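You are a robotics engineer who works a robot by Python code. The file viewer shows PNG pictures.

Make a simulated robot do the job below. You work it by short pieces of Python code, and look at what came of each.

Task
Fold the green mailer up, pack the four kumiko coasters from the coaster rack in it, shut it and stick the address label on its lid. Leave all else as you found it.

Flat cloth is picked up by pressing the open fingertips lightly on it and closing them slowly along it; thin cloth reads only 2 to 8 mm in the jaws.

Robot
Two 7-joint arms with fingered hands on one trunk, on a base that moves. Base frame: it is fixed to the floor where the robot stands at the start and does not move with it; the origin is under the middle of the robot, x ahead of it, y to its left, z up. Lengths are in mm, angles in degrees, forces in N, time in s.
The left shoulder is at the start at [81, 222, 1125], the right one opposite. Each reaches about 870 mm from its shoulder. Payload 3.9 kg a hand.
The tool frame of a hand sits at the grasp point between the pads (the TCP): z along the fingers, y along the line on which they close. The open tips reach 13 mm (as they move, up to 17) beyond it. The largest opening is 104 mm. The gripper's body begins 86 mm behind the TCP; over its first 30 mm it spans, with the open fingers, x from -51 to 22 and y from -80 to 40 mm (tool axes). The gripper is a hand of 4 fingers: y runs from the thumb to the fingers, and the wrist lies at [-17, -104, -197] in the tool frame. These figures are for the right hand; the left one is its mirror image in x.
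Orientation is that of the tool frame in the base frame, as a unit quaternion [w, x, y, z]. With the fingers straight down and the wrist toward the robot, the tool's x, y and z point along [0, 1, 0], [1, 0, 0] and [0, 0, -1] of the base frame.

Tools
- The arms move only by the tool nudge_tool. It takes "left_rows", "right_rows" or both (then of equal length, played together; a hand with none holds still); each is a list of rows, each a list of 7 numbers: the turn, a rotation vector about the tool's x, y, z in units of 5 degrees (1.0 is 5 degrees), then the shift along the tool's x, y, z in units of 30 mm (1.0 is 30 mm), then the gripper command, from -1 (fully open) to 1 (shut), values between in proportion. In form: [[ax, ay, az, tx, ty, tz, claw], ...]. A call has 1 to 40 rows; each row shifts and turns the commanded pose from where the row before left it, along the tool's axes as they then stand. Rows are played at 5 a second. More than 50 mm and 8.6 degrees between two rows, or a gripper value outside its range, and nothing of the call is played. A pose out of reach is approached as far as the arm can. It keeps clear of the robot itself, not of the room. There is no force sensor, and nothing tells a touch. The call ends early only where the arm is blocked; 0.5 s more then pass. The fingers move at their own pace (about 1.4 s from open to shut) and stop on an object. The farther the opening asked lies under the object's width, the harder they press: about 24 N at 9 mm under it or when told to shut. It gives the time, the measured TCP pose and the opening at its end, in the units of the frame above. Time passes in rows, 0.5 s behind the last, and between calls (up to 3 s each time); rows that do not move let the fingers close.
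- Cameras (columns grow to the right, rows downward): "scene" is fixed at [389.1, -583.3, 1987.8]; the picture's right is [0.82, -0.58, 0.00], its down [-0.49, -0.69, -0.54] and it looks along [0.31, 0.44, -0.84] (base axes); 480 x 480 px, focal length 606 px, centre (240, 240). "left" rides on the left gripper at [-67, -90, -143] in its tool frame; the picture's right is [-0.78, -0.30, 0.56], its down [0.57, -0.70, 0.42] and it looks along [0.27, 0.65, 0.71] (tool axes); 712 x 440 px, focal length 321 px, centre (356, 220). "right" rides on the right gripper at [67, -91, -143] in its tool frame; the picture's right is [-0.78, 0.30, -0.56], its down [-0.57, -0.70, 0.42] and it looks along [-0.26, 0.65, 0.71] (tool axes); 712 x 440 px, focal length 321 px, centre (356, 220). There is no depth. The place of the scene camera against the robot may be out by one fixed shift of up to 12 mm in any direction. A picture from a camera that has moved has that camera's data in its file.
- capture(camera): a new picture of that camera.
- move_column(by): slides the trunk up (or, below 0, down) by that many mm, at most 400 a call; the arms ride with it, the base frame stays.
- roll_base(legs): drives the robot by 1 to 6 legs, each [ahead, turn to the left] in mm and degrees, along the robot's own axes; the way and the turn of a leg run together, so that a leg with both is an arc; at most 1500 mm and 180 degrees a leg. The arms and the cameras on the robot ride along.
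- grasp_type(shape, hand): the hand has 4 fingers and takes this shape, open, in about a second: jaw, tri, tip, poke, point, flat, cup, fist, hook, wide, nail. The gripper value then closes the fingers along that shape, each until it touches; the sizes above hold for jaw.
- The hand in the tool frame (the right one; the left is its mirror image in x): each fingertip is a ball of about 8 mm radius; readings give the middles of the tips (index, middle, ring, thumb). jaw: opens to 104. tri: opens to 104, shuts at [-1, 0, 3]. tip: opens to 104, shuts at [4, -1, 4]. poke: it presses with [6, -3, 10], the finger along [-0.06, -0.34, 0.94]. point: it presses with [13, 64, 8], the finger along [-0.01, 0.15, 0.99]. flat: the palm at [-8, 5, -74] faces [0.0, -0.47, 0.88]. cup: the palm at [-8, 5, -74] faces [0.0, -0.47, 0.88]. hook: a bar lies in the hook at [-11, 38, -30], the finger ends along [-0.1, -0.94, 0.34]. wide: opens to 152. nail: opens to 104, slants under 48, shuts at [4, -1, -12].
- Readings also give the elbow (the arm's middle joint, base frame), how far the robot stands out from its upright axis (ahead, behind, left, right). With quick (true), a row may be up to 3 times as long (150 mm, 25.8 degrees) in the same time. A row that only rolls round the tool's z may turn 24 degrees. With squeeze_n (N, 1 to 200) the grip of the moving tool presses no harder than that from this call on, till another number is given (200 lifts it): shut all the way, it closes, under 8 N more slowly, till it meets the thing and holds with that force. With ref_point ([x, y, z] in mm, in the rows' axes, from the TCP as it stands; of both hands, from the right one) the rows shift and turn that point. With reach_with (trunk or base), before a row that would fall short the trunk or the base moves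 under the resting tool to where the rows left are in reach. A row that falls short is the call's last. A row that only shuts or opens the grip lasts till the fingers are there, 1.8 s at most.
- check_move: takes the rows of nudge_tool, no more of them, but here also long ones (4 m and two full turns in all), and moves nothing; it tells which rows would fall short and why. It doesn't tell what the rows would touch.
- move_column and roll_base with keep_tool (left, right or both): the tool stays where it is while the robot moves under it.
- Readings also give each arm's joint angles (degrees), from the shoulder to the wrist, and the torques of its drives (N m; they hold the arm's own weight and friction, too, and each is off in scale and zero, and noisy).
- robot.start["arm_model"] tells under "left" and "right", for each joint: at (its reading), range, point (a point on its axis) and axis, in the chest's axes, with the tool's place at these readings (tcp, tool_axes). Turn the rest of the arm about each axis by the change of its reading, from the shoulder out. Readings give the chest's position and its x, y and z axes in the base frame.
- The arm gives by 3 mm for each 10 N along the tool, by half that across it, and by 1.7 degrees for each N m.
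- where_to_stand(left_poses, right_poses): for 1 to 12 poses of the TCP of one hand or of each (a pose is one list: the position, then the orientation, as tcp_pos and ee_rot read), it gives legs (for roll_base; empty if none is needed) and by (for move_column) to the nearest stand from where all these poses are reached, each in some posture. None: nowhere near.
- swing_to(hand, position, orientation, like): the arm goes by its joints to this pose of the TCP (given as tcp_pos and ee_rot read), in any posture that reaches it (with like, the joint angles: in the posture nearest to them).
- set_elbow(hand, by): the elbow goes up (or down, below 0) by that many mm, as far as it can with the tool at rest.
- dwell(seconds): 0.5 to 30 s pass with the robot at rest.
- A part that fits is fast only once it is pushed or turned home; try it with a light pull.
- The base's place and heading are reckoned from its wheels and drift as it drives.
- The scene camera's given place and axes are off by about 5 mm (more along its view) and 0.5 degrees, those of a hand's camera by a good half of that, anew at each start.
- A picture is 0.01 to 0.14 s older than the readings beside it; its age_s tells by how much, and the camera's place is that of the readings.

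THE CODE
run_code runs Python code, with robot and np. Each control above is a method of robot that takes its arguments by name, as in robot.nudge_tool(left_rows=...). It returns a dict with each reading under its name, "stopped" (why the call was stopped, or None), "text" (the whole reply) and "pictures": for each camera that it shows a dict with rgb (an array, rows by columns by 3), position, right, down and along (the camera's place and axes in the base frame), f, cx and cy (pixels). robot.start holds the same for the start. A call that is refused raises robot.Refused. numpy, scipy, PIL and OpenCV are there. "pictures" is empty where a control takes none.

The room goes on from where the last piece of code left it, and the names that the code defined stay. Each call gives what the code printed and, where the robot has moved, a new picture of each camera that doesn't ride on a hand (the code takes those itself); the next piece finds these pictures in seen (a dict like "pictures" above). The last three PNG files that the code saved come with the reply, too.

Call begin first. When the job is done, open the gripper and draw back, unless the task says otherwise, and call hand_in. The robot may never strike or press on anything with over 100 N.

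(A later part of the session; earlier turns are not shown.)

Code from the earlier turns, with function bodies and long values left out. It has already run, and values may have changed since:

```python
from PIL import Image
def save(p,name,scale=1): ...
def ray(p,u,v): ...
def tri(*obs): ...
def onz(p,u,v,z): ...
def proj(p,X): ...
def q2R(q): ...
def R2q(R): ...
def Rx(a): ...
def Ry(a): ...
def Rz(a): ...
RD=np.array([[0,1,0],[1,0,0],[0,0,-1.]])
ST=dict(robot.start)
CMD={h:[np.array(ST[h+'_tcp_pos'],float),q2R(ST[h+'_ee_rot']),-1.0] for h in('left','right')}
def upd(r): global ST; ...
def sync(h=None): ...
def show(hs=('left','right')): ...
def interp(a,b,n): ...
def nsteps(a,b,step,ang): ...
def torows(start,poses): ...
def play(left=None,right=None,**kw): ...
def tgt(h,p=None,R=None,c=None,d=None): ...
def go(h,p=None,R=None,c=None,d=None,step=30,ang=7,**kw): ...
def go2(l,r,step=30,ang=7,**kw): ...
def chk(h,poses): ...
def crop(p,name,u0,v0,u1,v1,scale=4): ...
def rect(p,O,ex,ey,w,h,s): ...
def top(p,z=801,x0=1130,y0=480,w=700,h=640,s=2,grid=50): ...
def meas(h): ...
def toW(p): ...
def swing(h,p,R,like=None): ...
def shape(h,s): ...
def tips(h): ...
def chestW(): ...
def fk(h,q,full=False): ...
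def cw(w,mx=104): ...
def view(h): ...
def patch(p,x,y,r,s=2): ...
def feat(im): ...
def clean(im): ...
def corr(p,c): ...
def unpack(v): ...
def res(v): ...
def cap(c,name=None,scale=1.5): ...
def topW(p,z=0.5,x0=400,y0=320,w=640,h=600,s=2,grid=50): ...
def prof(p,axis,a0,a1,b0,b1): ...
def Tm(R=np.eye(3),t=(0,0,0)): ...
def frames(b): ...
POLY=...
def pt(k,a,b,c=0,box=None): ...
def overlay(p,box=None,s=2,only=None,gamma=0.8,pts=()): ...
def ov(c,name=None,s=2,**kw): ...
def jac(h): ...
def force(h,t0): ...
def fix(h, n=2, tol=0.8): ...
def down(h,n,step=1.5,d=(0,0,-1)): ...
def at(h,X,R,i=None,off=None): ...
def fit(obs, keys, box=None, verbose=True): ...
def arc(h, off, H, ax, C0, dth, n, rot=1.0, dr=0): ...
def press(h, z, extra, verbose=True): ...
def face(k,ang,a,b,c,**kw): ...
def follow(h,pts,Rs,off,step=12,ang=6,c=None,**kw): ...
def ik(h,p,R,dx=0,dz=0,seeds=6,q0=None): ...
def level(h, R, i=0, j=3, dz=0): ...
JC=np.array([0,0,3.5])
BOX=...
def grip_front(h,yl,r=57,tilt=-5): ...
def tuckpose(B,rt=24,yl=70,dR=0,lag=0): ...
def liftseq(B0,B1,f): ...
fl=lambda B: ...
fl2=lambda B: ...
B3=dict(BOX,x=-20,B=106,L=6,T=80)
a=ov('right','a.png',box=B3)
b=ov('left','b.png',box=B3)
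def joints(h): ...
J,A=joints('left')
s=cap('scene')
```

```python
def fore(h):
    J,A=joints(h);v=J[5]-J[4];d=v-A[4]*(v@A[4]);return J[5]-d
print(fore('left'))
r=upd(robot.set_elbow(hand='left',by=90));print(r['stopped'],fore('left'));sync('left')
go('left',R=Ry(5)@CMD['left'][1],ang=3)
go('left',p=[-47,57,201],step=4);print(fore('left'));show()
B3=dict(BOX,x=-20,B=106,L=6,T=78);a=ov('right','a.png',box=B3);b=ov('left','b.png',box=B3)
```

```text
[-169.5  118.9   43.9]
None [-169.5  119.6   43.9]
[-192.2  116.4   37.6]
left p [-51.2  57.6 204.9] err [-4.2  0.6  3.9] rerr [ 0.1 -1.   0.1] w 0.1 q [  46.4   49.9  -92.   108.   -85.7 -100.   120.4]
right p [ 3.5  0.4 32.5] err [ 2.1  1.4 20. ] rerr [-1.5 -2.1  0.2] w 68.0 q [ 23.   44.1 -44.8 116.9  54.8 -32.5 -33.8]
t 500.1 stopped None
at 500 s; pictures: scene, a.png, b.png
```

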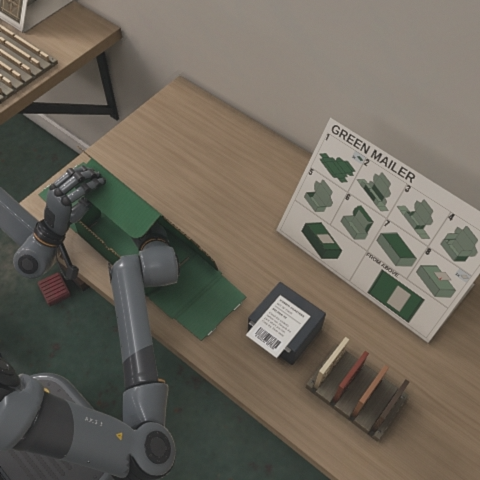

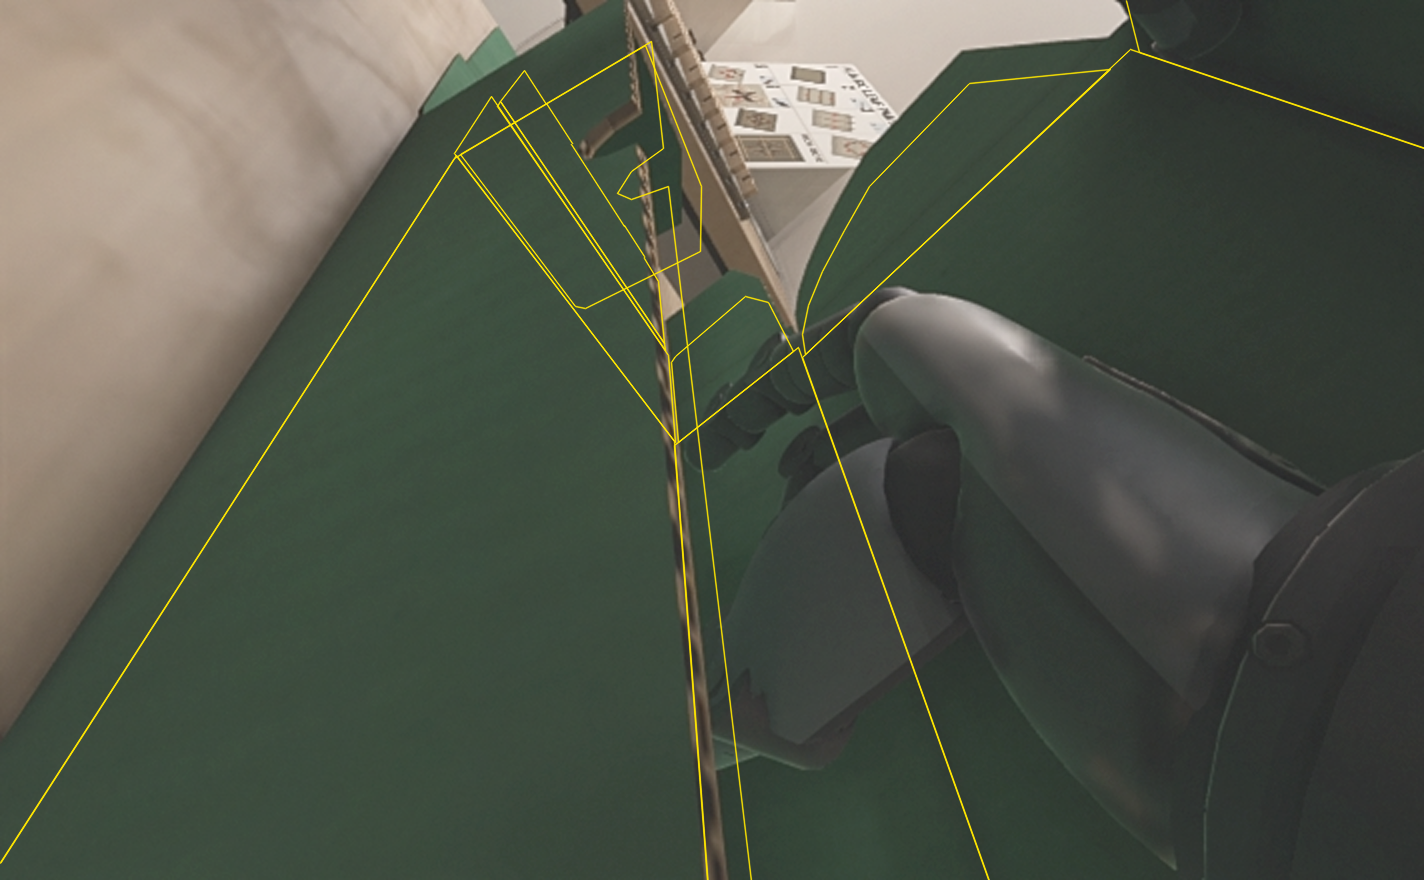

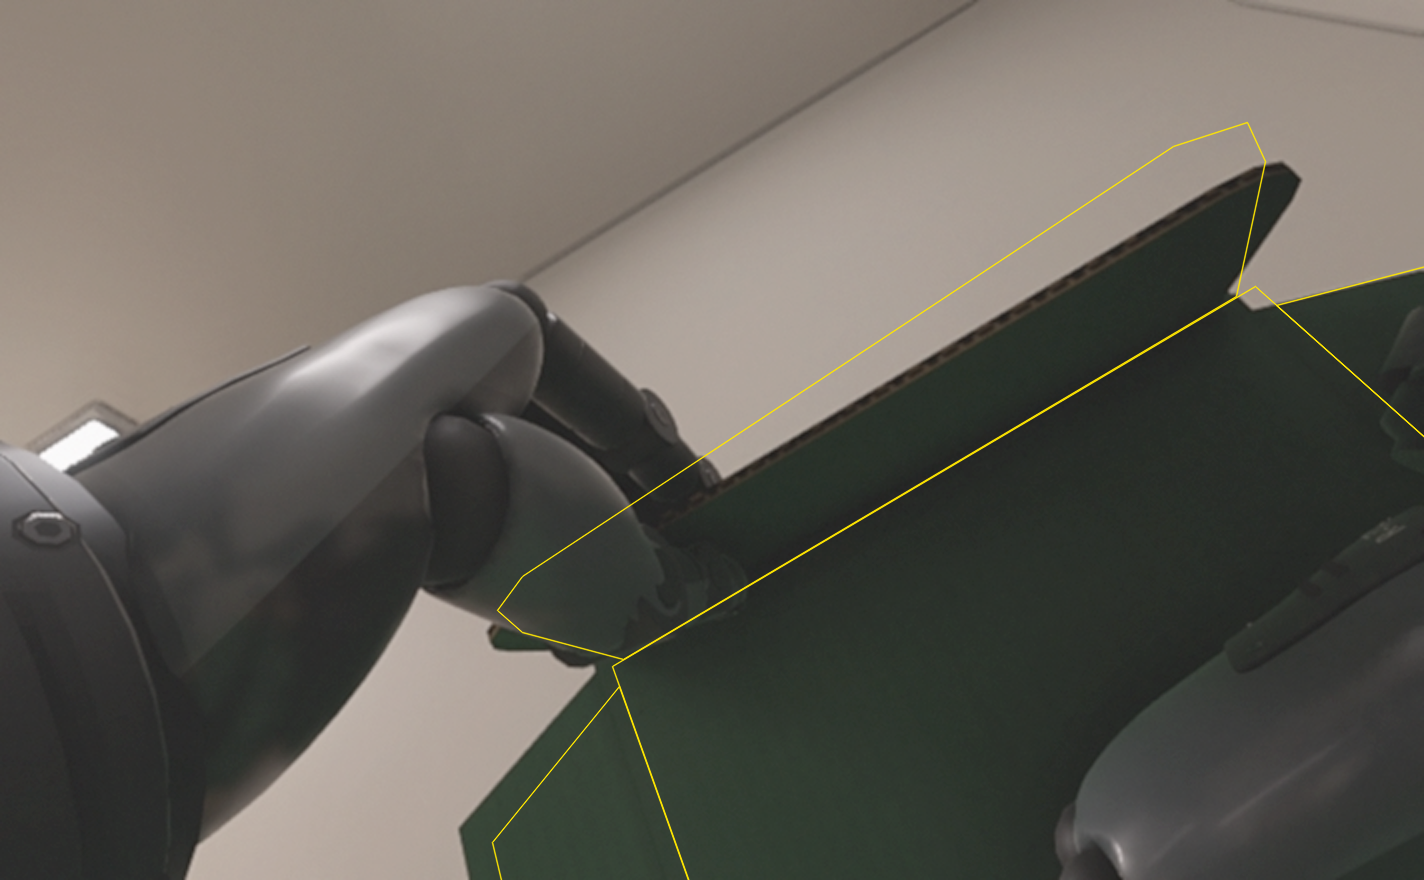

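```python
B3=fit([(a,420/2,113/2,'F',0,-118),(a,458/2,55/2,'Sl',77.2,77.5),(a,499/2,27/2,'Il',74.8,71),(a,639/2,148/2,'F',76.5,10),(a,636/2,100/2,'F',76.5,-10),(a,730/2,270/2,'EBl',72,-58.5),(a,962/2,51/2,'Wl',67.5,-118.5),(b,459/2,829/2,'Wl',67.5,-118.5),(b,1230/2,291/2,'T',0,-104.8),(b,1283/2,163/2,'T',63,-99)],['x','y','yaw','B','L','T','roll','F'],B3)
s=ov('scene','c.png',s=3,box=B3)
```

```text
{'x': -31.2, 'y': 7.5, 'yaw': 1.0, 'B': 104.5, 'L': 4.9, 'T': 91.9, 'roll': 0.0, 'F': 93.3} res [-0.4  0.9  1.1 -1.1 -1.1  0.2  1.3 -2.9  1.1  1.9  0.4 -2.   2.6  0.8  1.5  1.5 -5.   4.3  2.8 -3.6]
at 500 s; pictures: c.png
```

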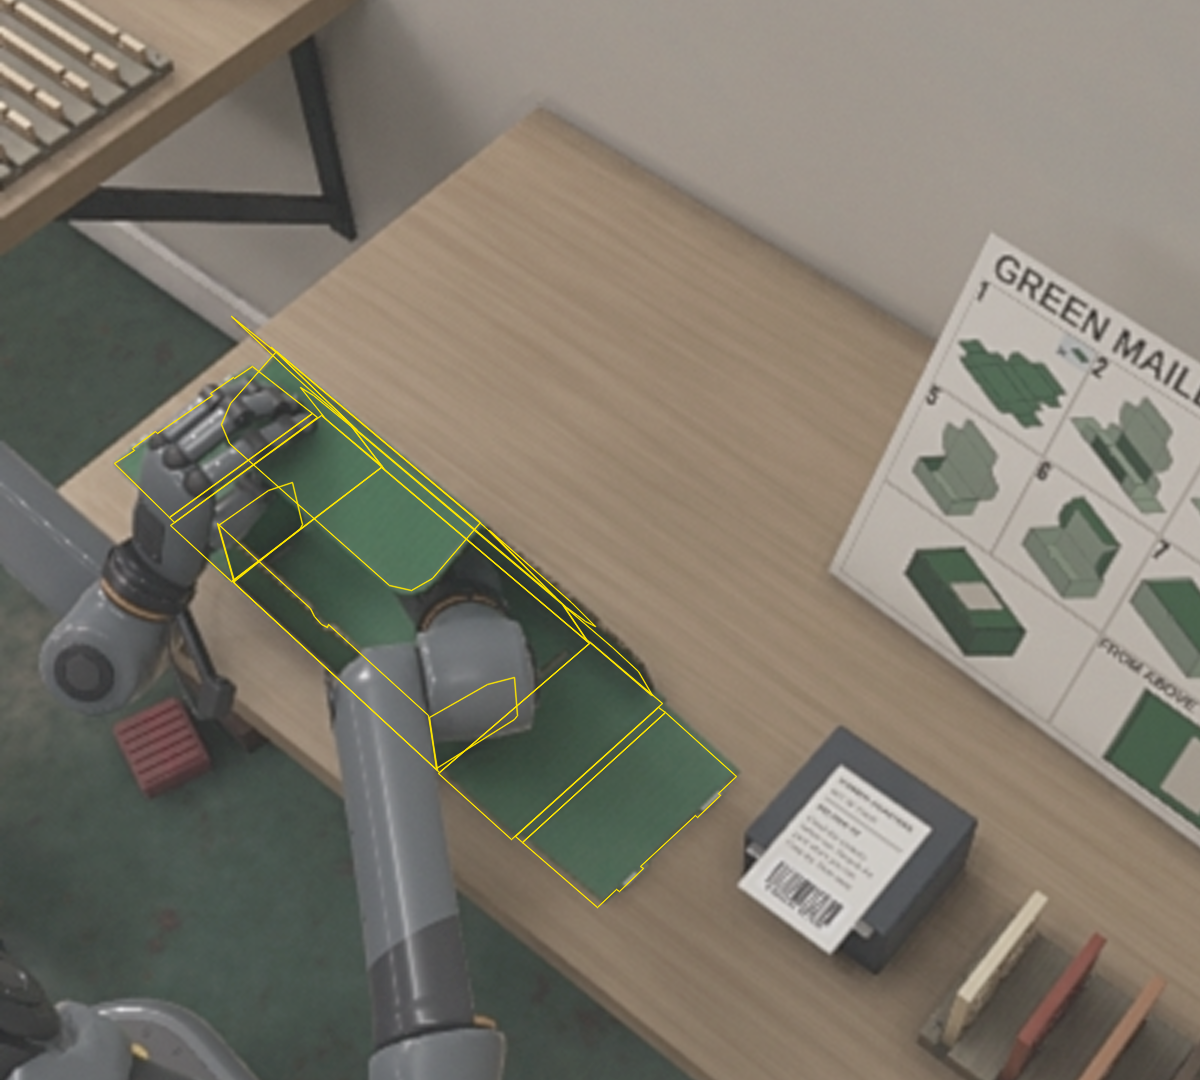

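```python
BOX=dict(B3,roll=0)
th=np.array(ST['right_fingertips'][3]);p0,R0,c=CMD['right'];C=p0+R0@th
play(right=[[C-Ry(-t)@R0@th,Ry(-t)@R0,c] for t in(2,4,6,8)])
play(left=arc('left',JC,pt('B',0,50),-frames(BOX)['floor'][:3,1],None,7,4,rot=-0.3,dr=-1));show();print(fore('left'))
B3=dict(BOX,B=111,L=5,T=84);a=ov('right','a.png',box=B3);b=ov('left','b.png',box=B3)
```

```text
left p [-75.5  56.9 191.8] err [-5.   0.3  3.8] rerr [-0.2 -1.3 -0. ] w 0.1 q [ 41.1  49.5 -90.3 110.1 -89.1 -99.  118.5]
right p [ 1.6 -0.8 32.5] err [ 3.   0.2 19.7] rerr [-1.5 -1.8  0.1] w 66.9 q [ 18.7  43.3 -45.  118.3  47.  -27.4 -36.7]
t 502.6 stopped None
[-220.   112.5   28.5]
at 503 s; pictures: scene, a.png, b.png
```

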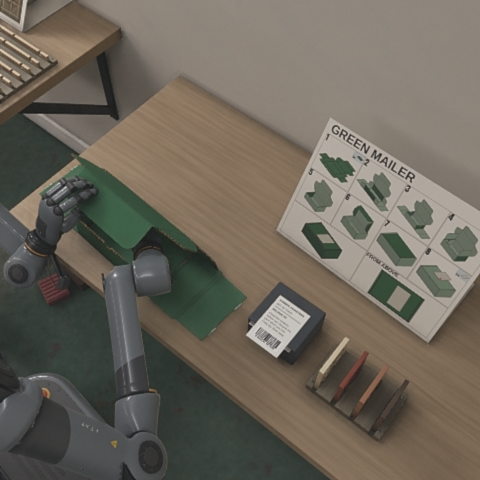

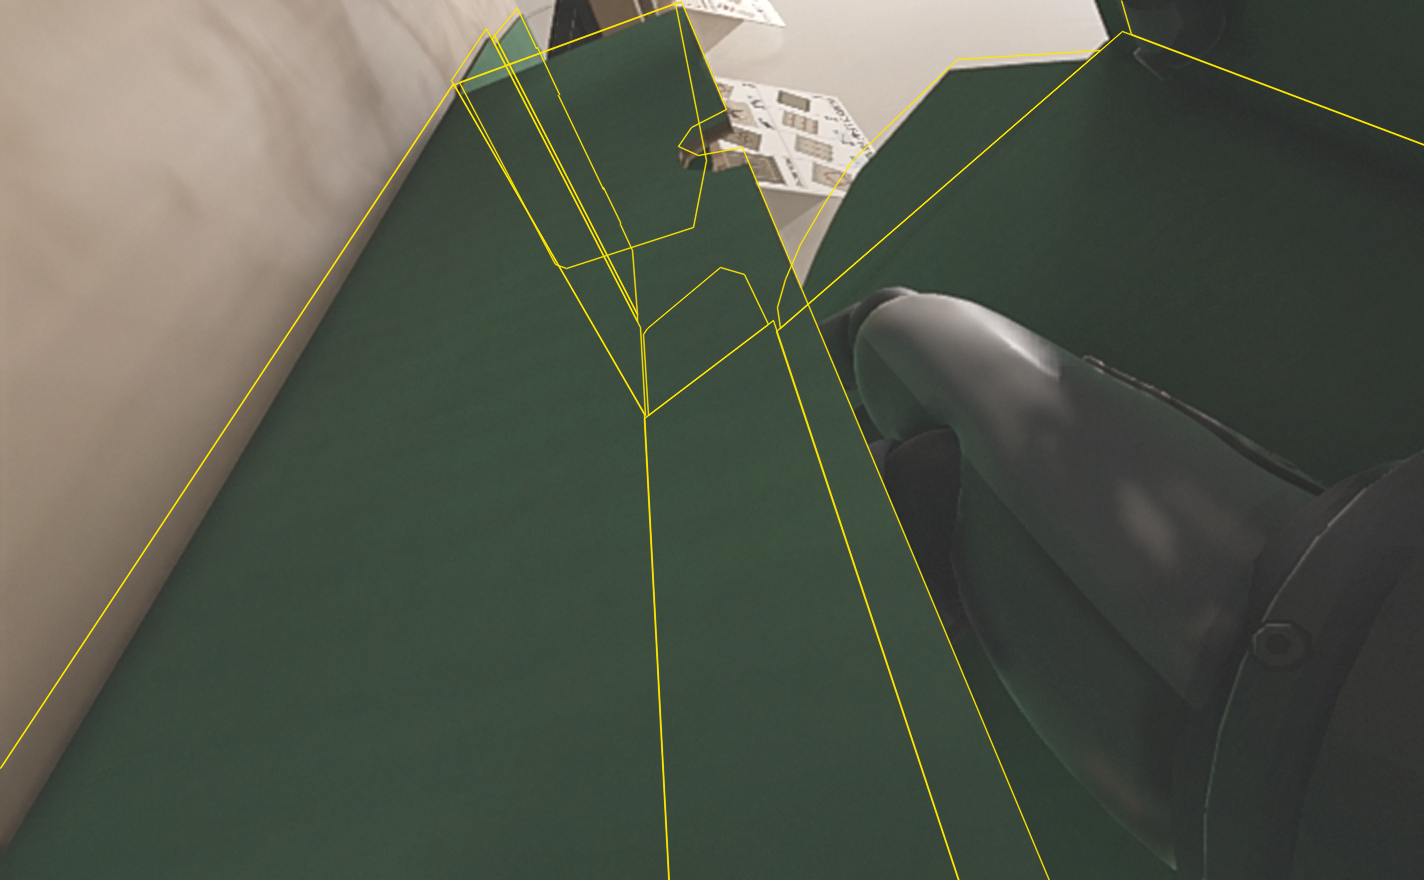

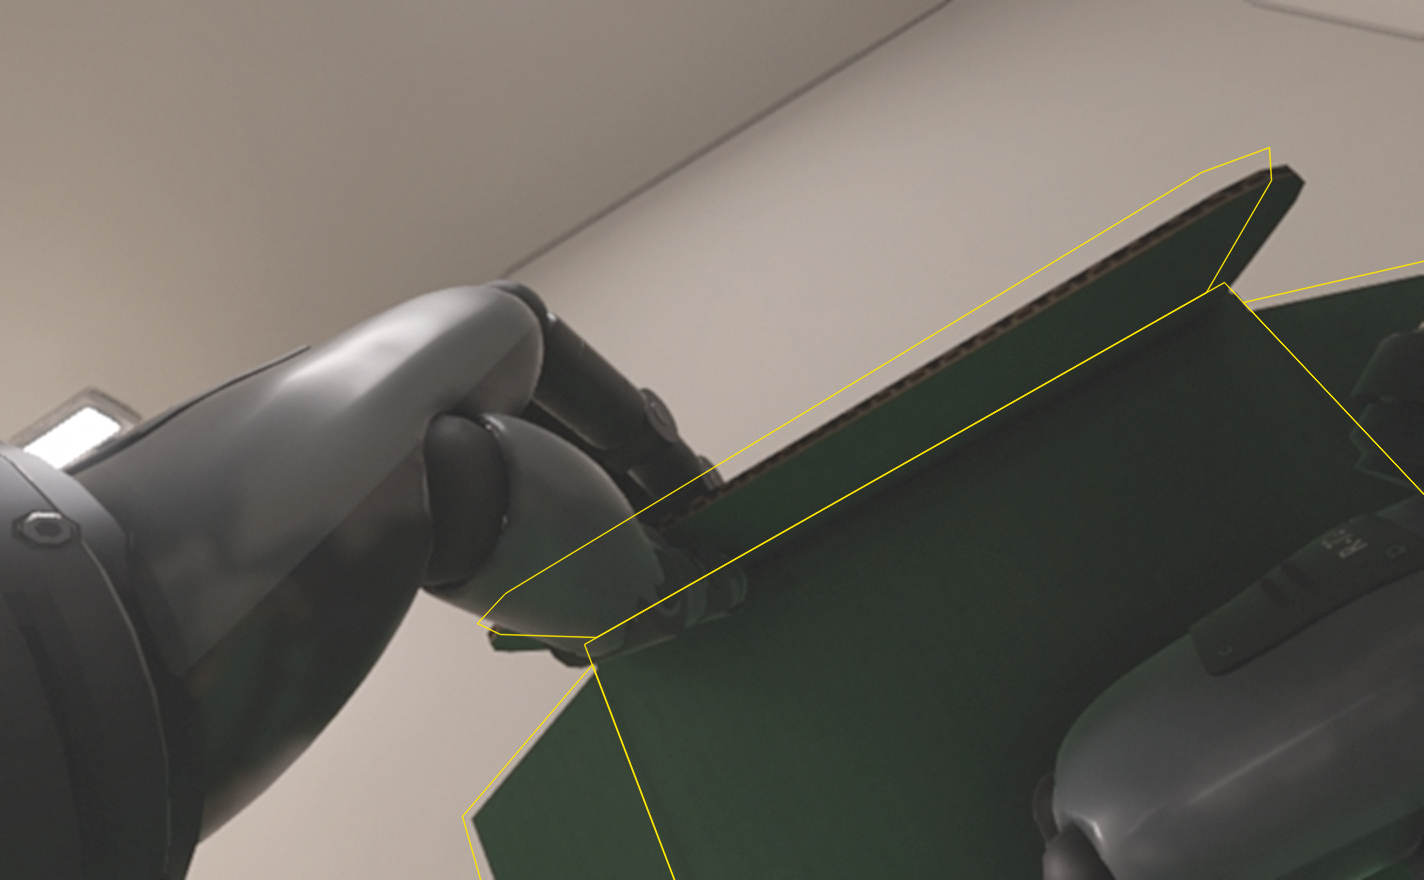

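```python
upd(robot.dwell(seconds=25))
play(left=arc('left',JC,pt('B',0,50),-frames(BOX)['floor'][:3,1],None,-26,8,rot=0.45,dr=-2));show(['left'])
go('left',c=cw(50));go('left');sync('left')
R=CMD['left'][1];go('left',d=-R[:,2]*75+[0,0,10],step=15);go('left',p=[-90,200,260],R=Rz(-35)@Ry(-45)@RD);show(['left'])
B3=dict(BOX,B=87,L=0,T=100);a=ov('left','a.png',box=B3);s=ov('scene','c.png',s=3,box=B3)
```

```text
left p [ 20.9  57.9 216.9] err [-2.9 -0.4  0.4] rerr [ 0.  -0.5  0.1] w 0.1 q [ 46.8  52.7 -82.6 110.8 -69.4 -84.9 120.1]
t 529.6 stopped None
left p [-88.5 199.9 259.9] err [ 1.5 -0.1 -0.1] rerr [-0.2 -0.1 -0.2] w 48.7 q [-37.1  71.3  25.7 135.5 -59.4  13.5 133.3]
t 537.0 stopped None
at 537 s; pictures: scene, a.png, c.png
```

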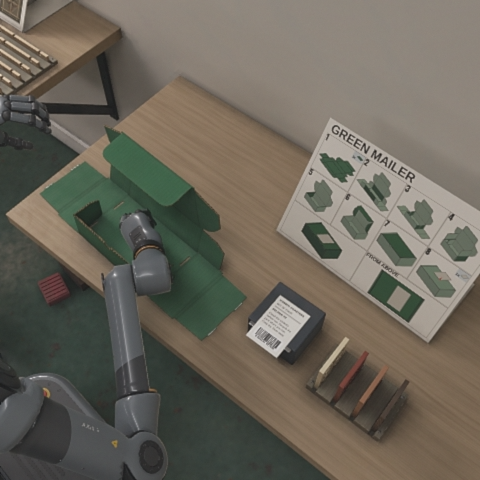

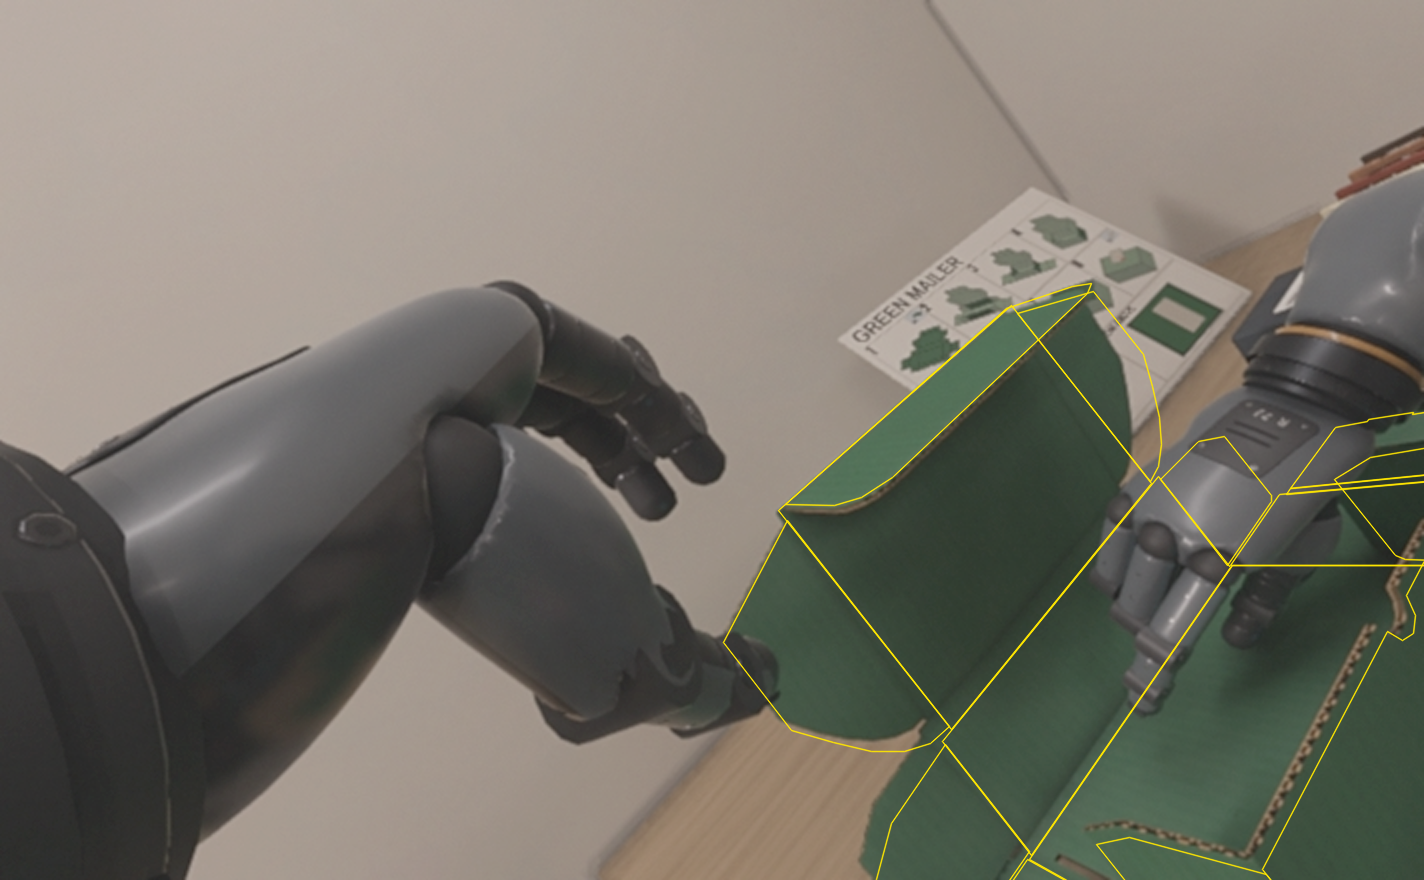

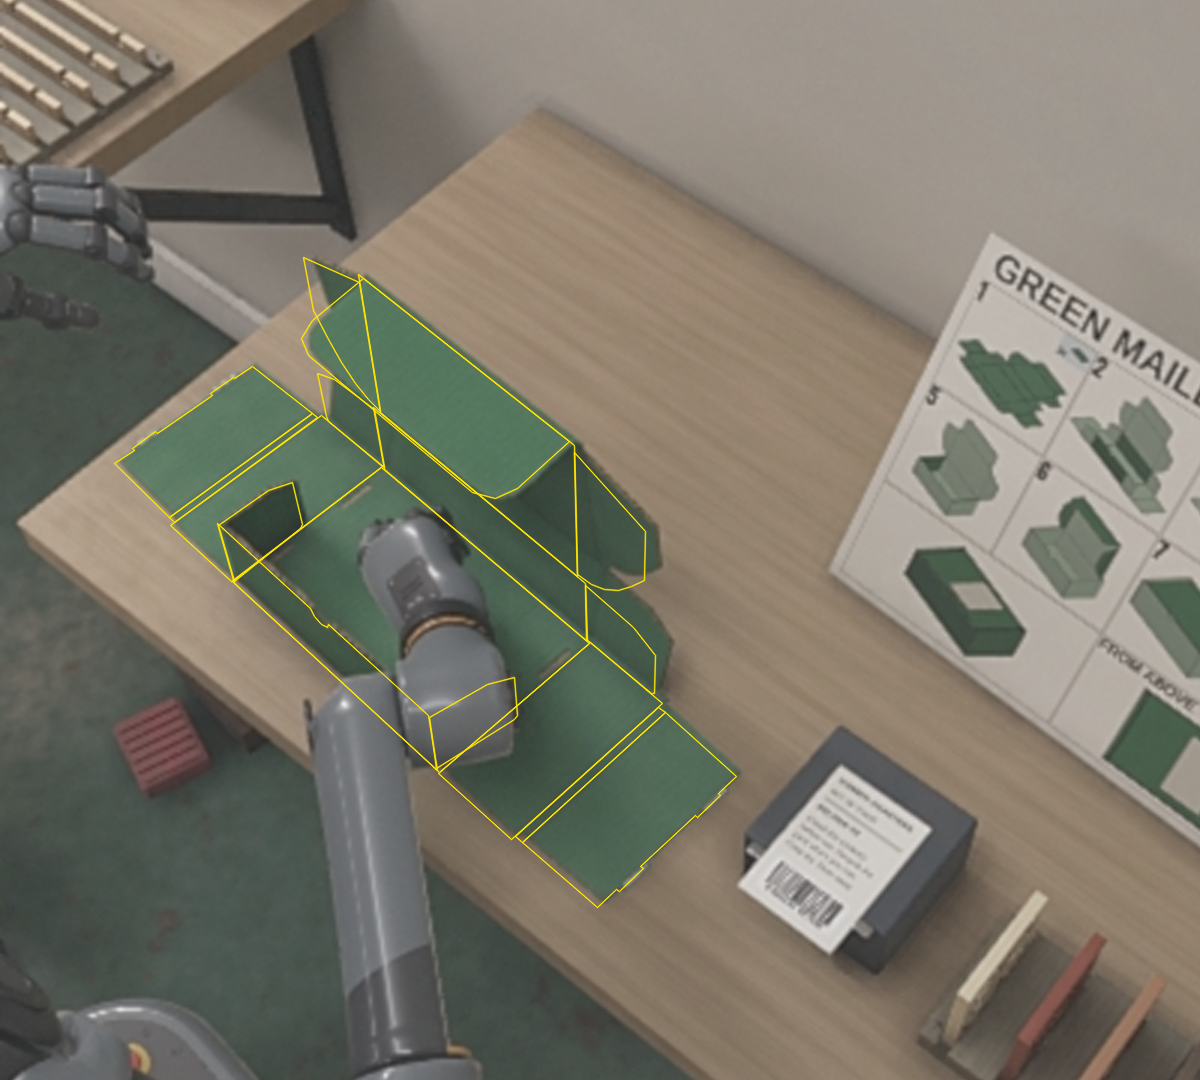

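```python
go('right',d=[0,0,24],step=8);sync('right')
go('right',d=[0,-10,70],step=15);go('right',p=[-70,-260,170],R=Rz(50)@Ry(-15)@RD)
r=upd(robot.move_column(by=100));sync()
Rl=Rz(-50)@Ry(-15)@RD
print(ik('left',[-70,260,190],Rl,q0=[0,35,-10,125,40,-65,-10],seeds=1))
swing('left',[-70,270,220],Rl,like=[0,35,-10,125,40,-65,-10]);go('right',p=[-70,-260,190]);upd(robot.dwell(seconds=0.5));show()
B3=dict(BOX,B=80,L=9,T=105);a=ov('left','a.png',box=B3);b=ov('right','b.png',box=B3)
```

```text
(0.0, array([ -7.9,  36.1,  13.1, 131.9,  72.4, -77.3, -28.9]), 12.1)
left p [-69.  268.6 219.5] err [ 1.  -2.   0.7] rerr [ 0.1  0.1 -0.2] w 48.6 q [ -6.9  47.2  16.  110.6 -92.2  71.5 133.9]
right p [ -68.4 -261.2  189.8] err [ 1.6 -1.2 -0.2] rerr [-0.1  0.  -0. ] w 69.9 q [-13.8  68.6   5.5 130.5  89.1 -48.2 -25.4]
t 549.1 stopped None
at 549 s; pictures: scene, a.png, b.png
```

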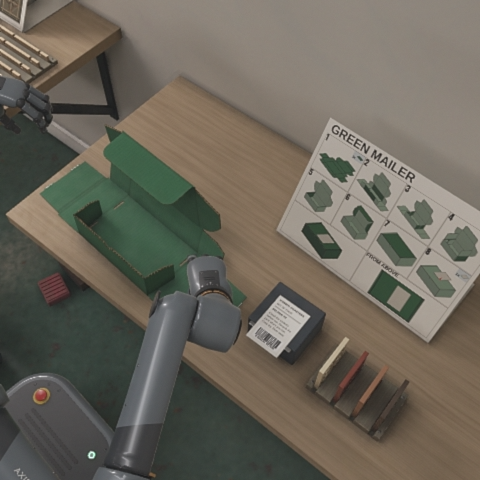

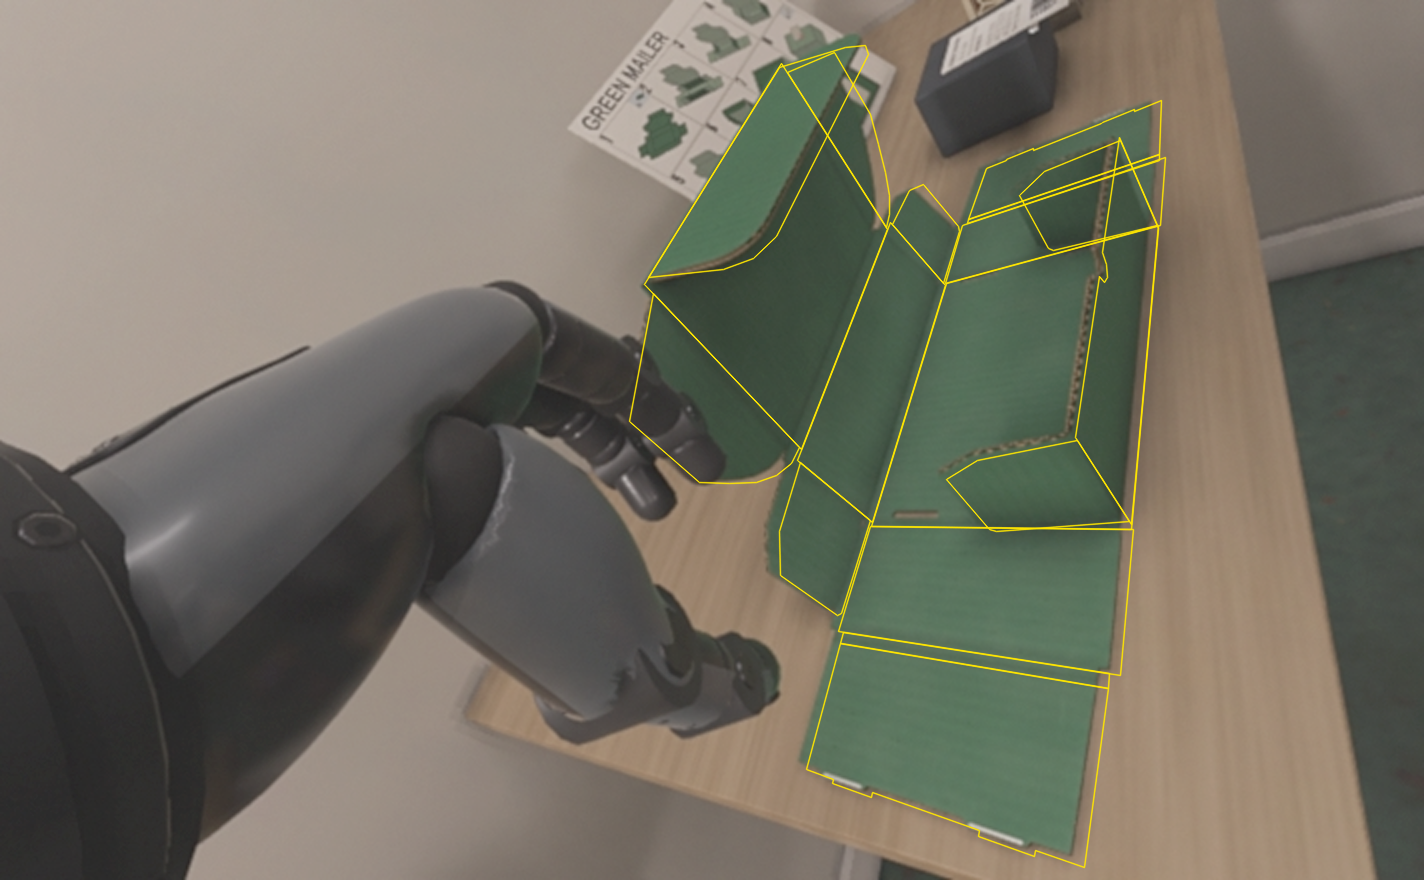

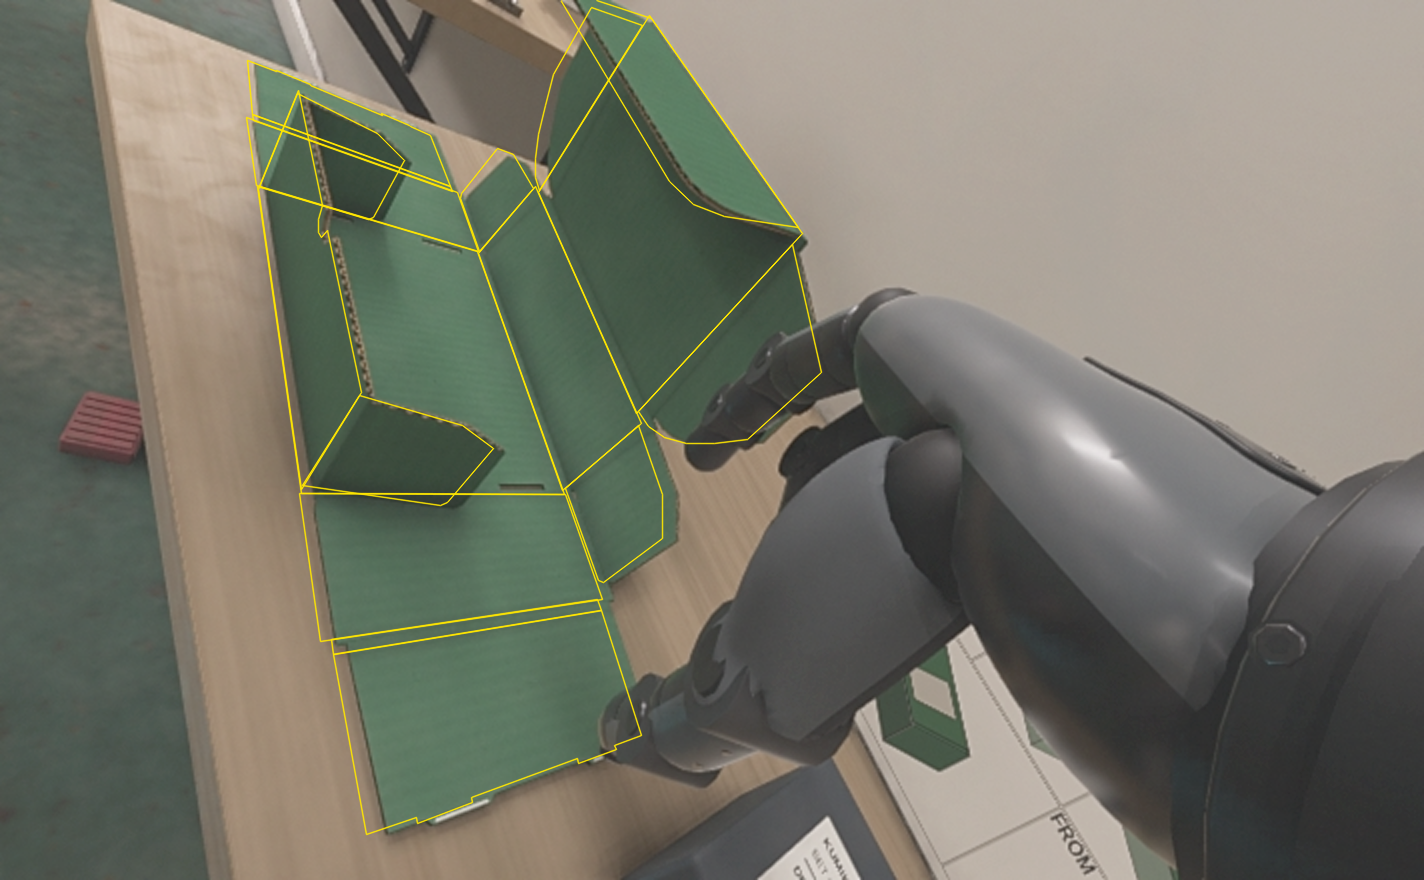

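```python
BOX=fit([(a,916/2,514/2,'floor',40.5,114,.7),(a,1072/2,854/2,'Il',74.8,71),(a,800/2,762/2,'Il',74.8,-71),(a,1068/2,435/2,'F',76.5,-118),(a,768/2,572/2,'EBl',72,-58.5),(a,643/2,286/2,'L',149.7,109.7),(a,940/2,473/2,'EFl',72,58.5),
(b,521/2,486/2,'floor',40.5,-114,.7),(b,386/2,832/2,'Ir',74.8,-71),(b,369/2,395/2,'F',76.5,118),(b,678/2,540/2,'EBr',72,58.5),(b,806/2,241/2,'L',149.7,-109.7),(b,503/2,452/2,'EFr',72,-58.5),(b,442/2,246/2,'floor',40.5,114,.7),(b,700/2,193/2,'T',63,-99),(a,748/2,249/2,'T',63,99)],['x','y','yaw','F','B','L','T','EFl','EFr'],B3)
Image.fromarray(overlay(a)).save('a.png')
```

```text
{'x': -25.3, 'y': 6.0, 'yaw': 1.1, 'F': 91.1, 'B': 74.6, 'L': 18.7, 'T': 93.5, 'EFl': 86.9, 'EFr': 80.2} res [-0.5  0.5 -0.6  2.1 -0.3  1.   0.7  0.1  0.3  0.4  1.5 -0.2 -0.3 -0.1  0.7  0.2 -0.6  0.7  0.5  0.8 -0.6  0.5 -1.2 -0.7  0.4 -0.1  0.9  0.4  1.6  1.8 -0.2
 -0.7]
at 549 s; pictures: a.png
```

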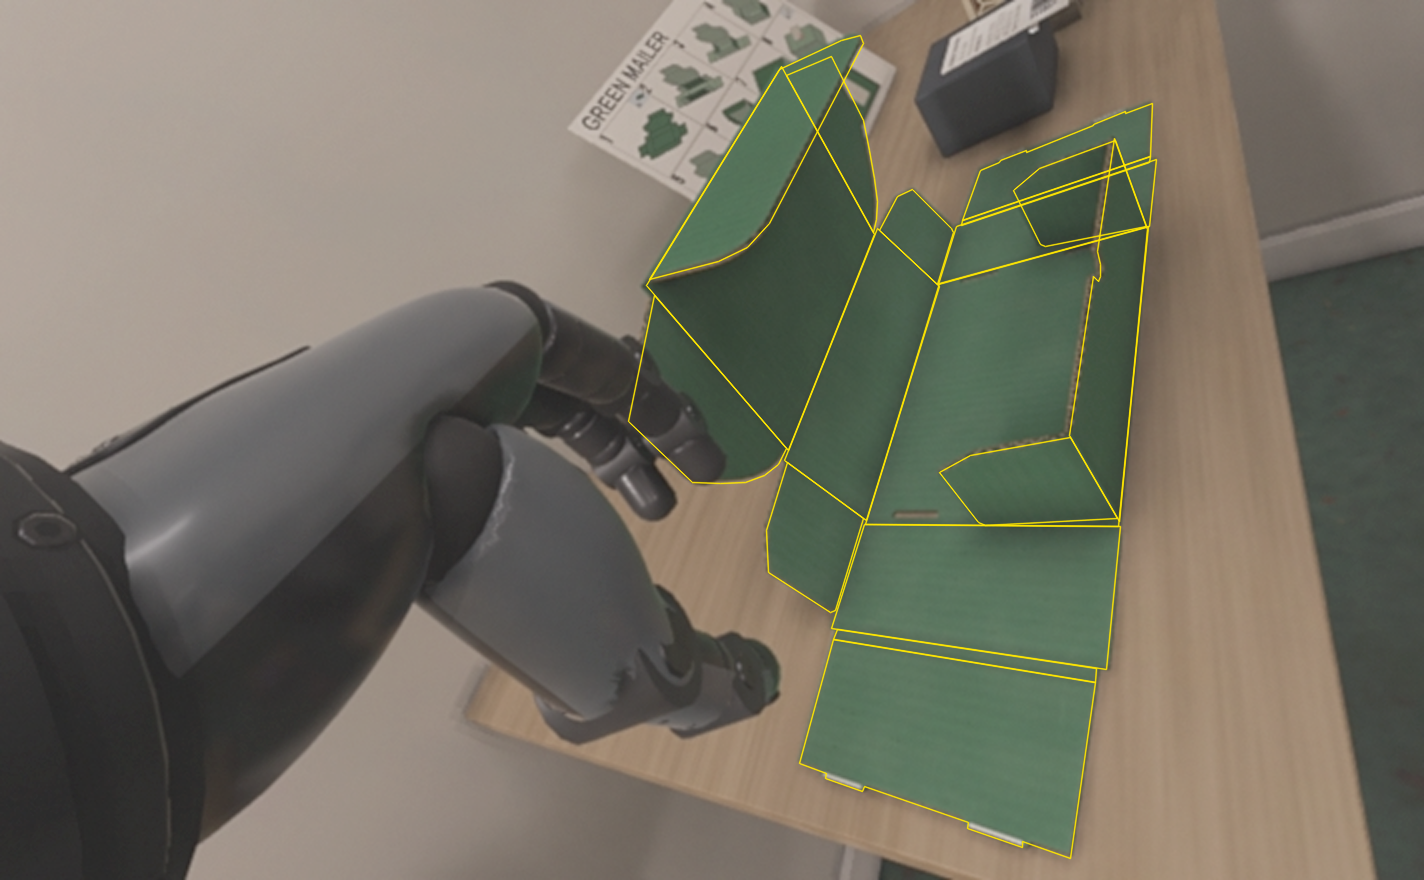

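```python
def fore_q(h,q,dx=0,dz=0):
    p,Q,pts,axs=fk(h,q,True);cp,cR=chestW();J=pts@cR.T+cp+[dx,0,dz];A=axs@cR.T;v=J[5]-J[4];return J[5]-(v-A[4]*(v@A[4])),J[3]
go('right',c=-1);go('right');TIr=np.array(ST['right_fingertips'][0]);print(TIr)
Rr=Ry(8)@Rz(85)@RD
for dx,dz in[(0,-100),(50,-60),(70,0)]:
    for B in(70,100,114):
        X=face('B',B,62,-98,-9.5);e,q,m=ik('right',X-Rr@TIr,Rr,dx,dz,seeds=1);print(dx,dz,B,X,e,q,m,fore_q('right',q,dx,dz))
    Rl=Rz(-15)@RD;e,q,m=ik('left',[-30,245,13],Rl,dx,dz,seeds=1);print('L',e,q,m,fore_q('left',q,dx,dz))
```

```text
[11.8 57.4  4. ]
0 -100 70 [ 83.3 -89.9  54.5] 0.0 [ 59.9  43.5 -49.3  68.9 103.9 -78.  -54.3] 37.0 (array([  97.7, -210.6,  285.4]), array([-209.8, -360.3,  275.6]))
0 -100 100 [ 51.8 -90.5  62.2] 0.0 [ 55.3  49.4 -47.5  81.4 103.7 -76.5 -49. ] 38.5 (array([  61.2, -213.7,  291.6]), array([-231.2, -390.2,  271.8]))
0 -100 114 [ 36.6 -90.8  60. ] 0.0 [ 51.8  50.6 -44.8  86.3 101.8 -76.7 -46.9] 38.3 (array([  44.2, -215. ,  288.8]), array([-242.7, -399.6,  262.4]))
L 0.0 [  -0.5   11.6   15.7  115.2 -152.6   83.2  158. ] 11.4 (array([-129.5,  348.2,  195.8]), array([-439.9,  288.3,   64.8]))
50 -60 70 [ 83.3 -89.9  54.5] 0.0 [ 43.9  43.2 -37.5  83.8  92.1 -79.5 -49.4] 35.5 (array([  93.1, -212.9,  284. ]), array([-203.4, -381.3,  256.3]))
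50 -60 100 [ 51.8 -90.5  62.2] 0.0 [ 40.5  49.1 -38.2  94.   94.  -77.  -45.2] 38.0 (array([  57.9, -215.6,  290.4]), array([-223.8, -407.5,  261. ]))
50 -60 114 [ 36.6 -90.8  60. ] 0.0 [ 38.2  51.  -38.   98.   94.  -75.8 -43.9] 39.2 (array([  41.6, -216.6,  287.8]), array([-234.5, -416.6,  259.9]))
L 0.0 [ -12.5    9.3   14.4  120.  -151.1   76.6  154.7] 12.9 (array([-132.4,  347.5,  193.9]), array([-454.7,  276.7,  103.5]))
70 0 70 [ 83.3 -89.9  54.5] 0.0 [ 38.   41.2 -38.5  83.5  88.2 -75.5 -52.7] 39.5 (array([  96.2, -211.3,  285. ]), array([-202.2, -378.8,  289.6]))
70 0 100 [ 51.8 -90.5  62.2] 0.0 [ 30.6  41.9 -32.8  93.4  84.  -78.3 -48.8] 36.7 (array([  61.1, -213.8,  291.6]), array([-231.4, -390.1,  271.3]))
70 0 114 [ 36.6 -90.8  60. ] 0.0 [ 28.6  44.2 -33.7  97.2  84.5 -76.6 -47.6] 38.4 (array([  44.8, -214.7,  289. ]), array([-241.9, -400.7,  272.8]))
L 0.0 [ -19.    10.    11.   115.  -149.5   65.4  151.9] 14.5 (array([-134.9,  346.8,  192.2]), array([-469. ,  276.5,  169.8]))
at 555 s; pictures: scene
```

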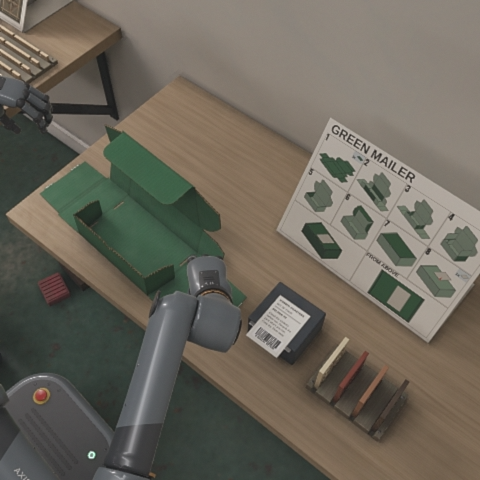

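```python
print(POLY)
ps=ov('scene');pl=ov('left');pr=ov('right');show()
```

```text
{'floor': [(-76.6, -120.8), (76.6, -120.8), (76.6, 120.8), (-76.6, 120.8)], 'F': [(0, -118), (76.5, -118), (76.5, -10), (69.5, -7), (66.5, 0), (69.5, 7), (76.5, 10), (76.5, 118), (0, 118)], 'B': [(0, -118), (77.2, -118), (77.2, 118), (0, 118)], 'L': [(0, -109.7), (149.7, -109.7), (149.7, 109.7), (0, 109.7)], 'T': [(0, -104.8), (48, -104.8), (63, -99), (69.5, -84), (69.5, 84), (63, 99), (48, 104.8), (0, 104.8)], 'EFl': [(0, 2.5), (69, 2.5), (72, 5.5), (72, 58.5), (49, 70.5), (0, 74.5)], 'EBl': [(0, -2.5), (69, -2.5), (72, -5.5), (72, -58.5), (49, -70.5), (0, -74.5)], 'Wl': [(0, -2), (14, -4), (28, -12), (42, -25), (55, -43), (67.5, -63), (67.5, -118.5), (0, -142.5)], 'Sl': [(0, -77.5), (77.2, -77.5), (77.2, 77.5), (0, 77.5)], 'Pl': [(0, -73.3), (7, -73.3), (7, 73.3), (0, 73.3)], 'Il': [(0, -73.3), (74.8, -71), (74.8, -52), (77.3, -52), (77.3, -28), (74.8, -28), (74.8, 28), (77.3, 28), (77.3, 52), (74.8, 52), (74.8, 71), (0, 73.3)], 'EFr': [(0, -2.5), (69, -2.5), (72, -5.5), (72, -58.5), (49, -70.5), (0, -74.5)], 'EBr': [(0, 2.5), (69, 2.5), (72, 5.5), (72, 58.5), (49, 70.5), (0, 74.5)], 'Wr': [(0, 2), (14, 4), (28, 12), (42, 25), (55, 43), (67.5, 63), (67.5, 118.5), (0, 142.5)], 'Sr': [(0, -77.5), (77.2, -77.5), (77.2, 77.5), (0, 77.5)], 'Pr': [(0, -73.3), (7, -73.3), (7, 73.3), (0, 73.3)], 'Ir': [(0, -73.3), (74.8, -71), (74.8, -52), (77.3, -52), (77.3, -28), (74.8, -28), (74.8, 28), (77.3, 28), (77.3, 52), (74.8, 52), (74.8, 71), (0, 73.3)]}
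left p [-69.  268.6 219.6] err [ 1.  -2.   0.8] rerr [ 0.1  0.1 -0.2] w 48.6 q [ -6.9  47.2  16.  110.6 -92.2  71.5 133.9]
right p [ -68.5 -261.1  189.9] err [ 1.5 -1.1 -0.1] rerr [-0.1  0.  -0. ] w 97.0 q [-13.7  68.6   5.5 130.5  89.1 -48.2 -25.4]
t 554.6 stopped None
at 558 s; pictures: scene.png, left.png, right.png
```

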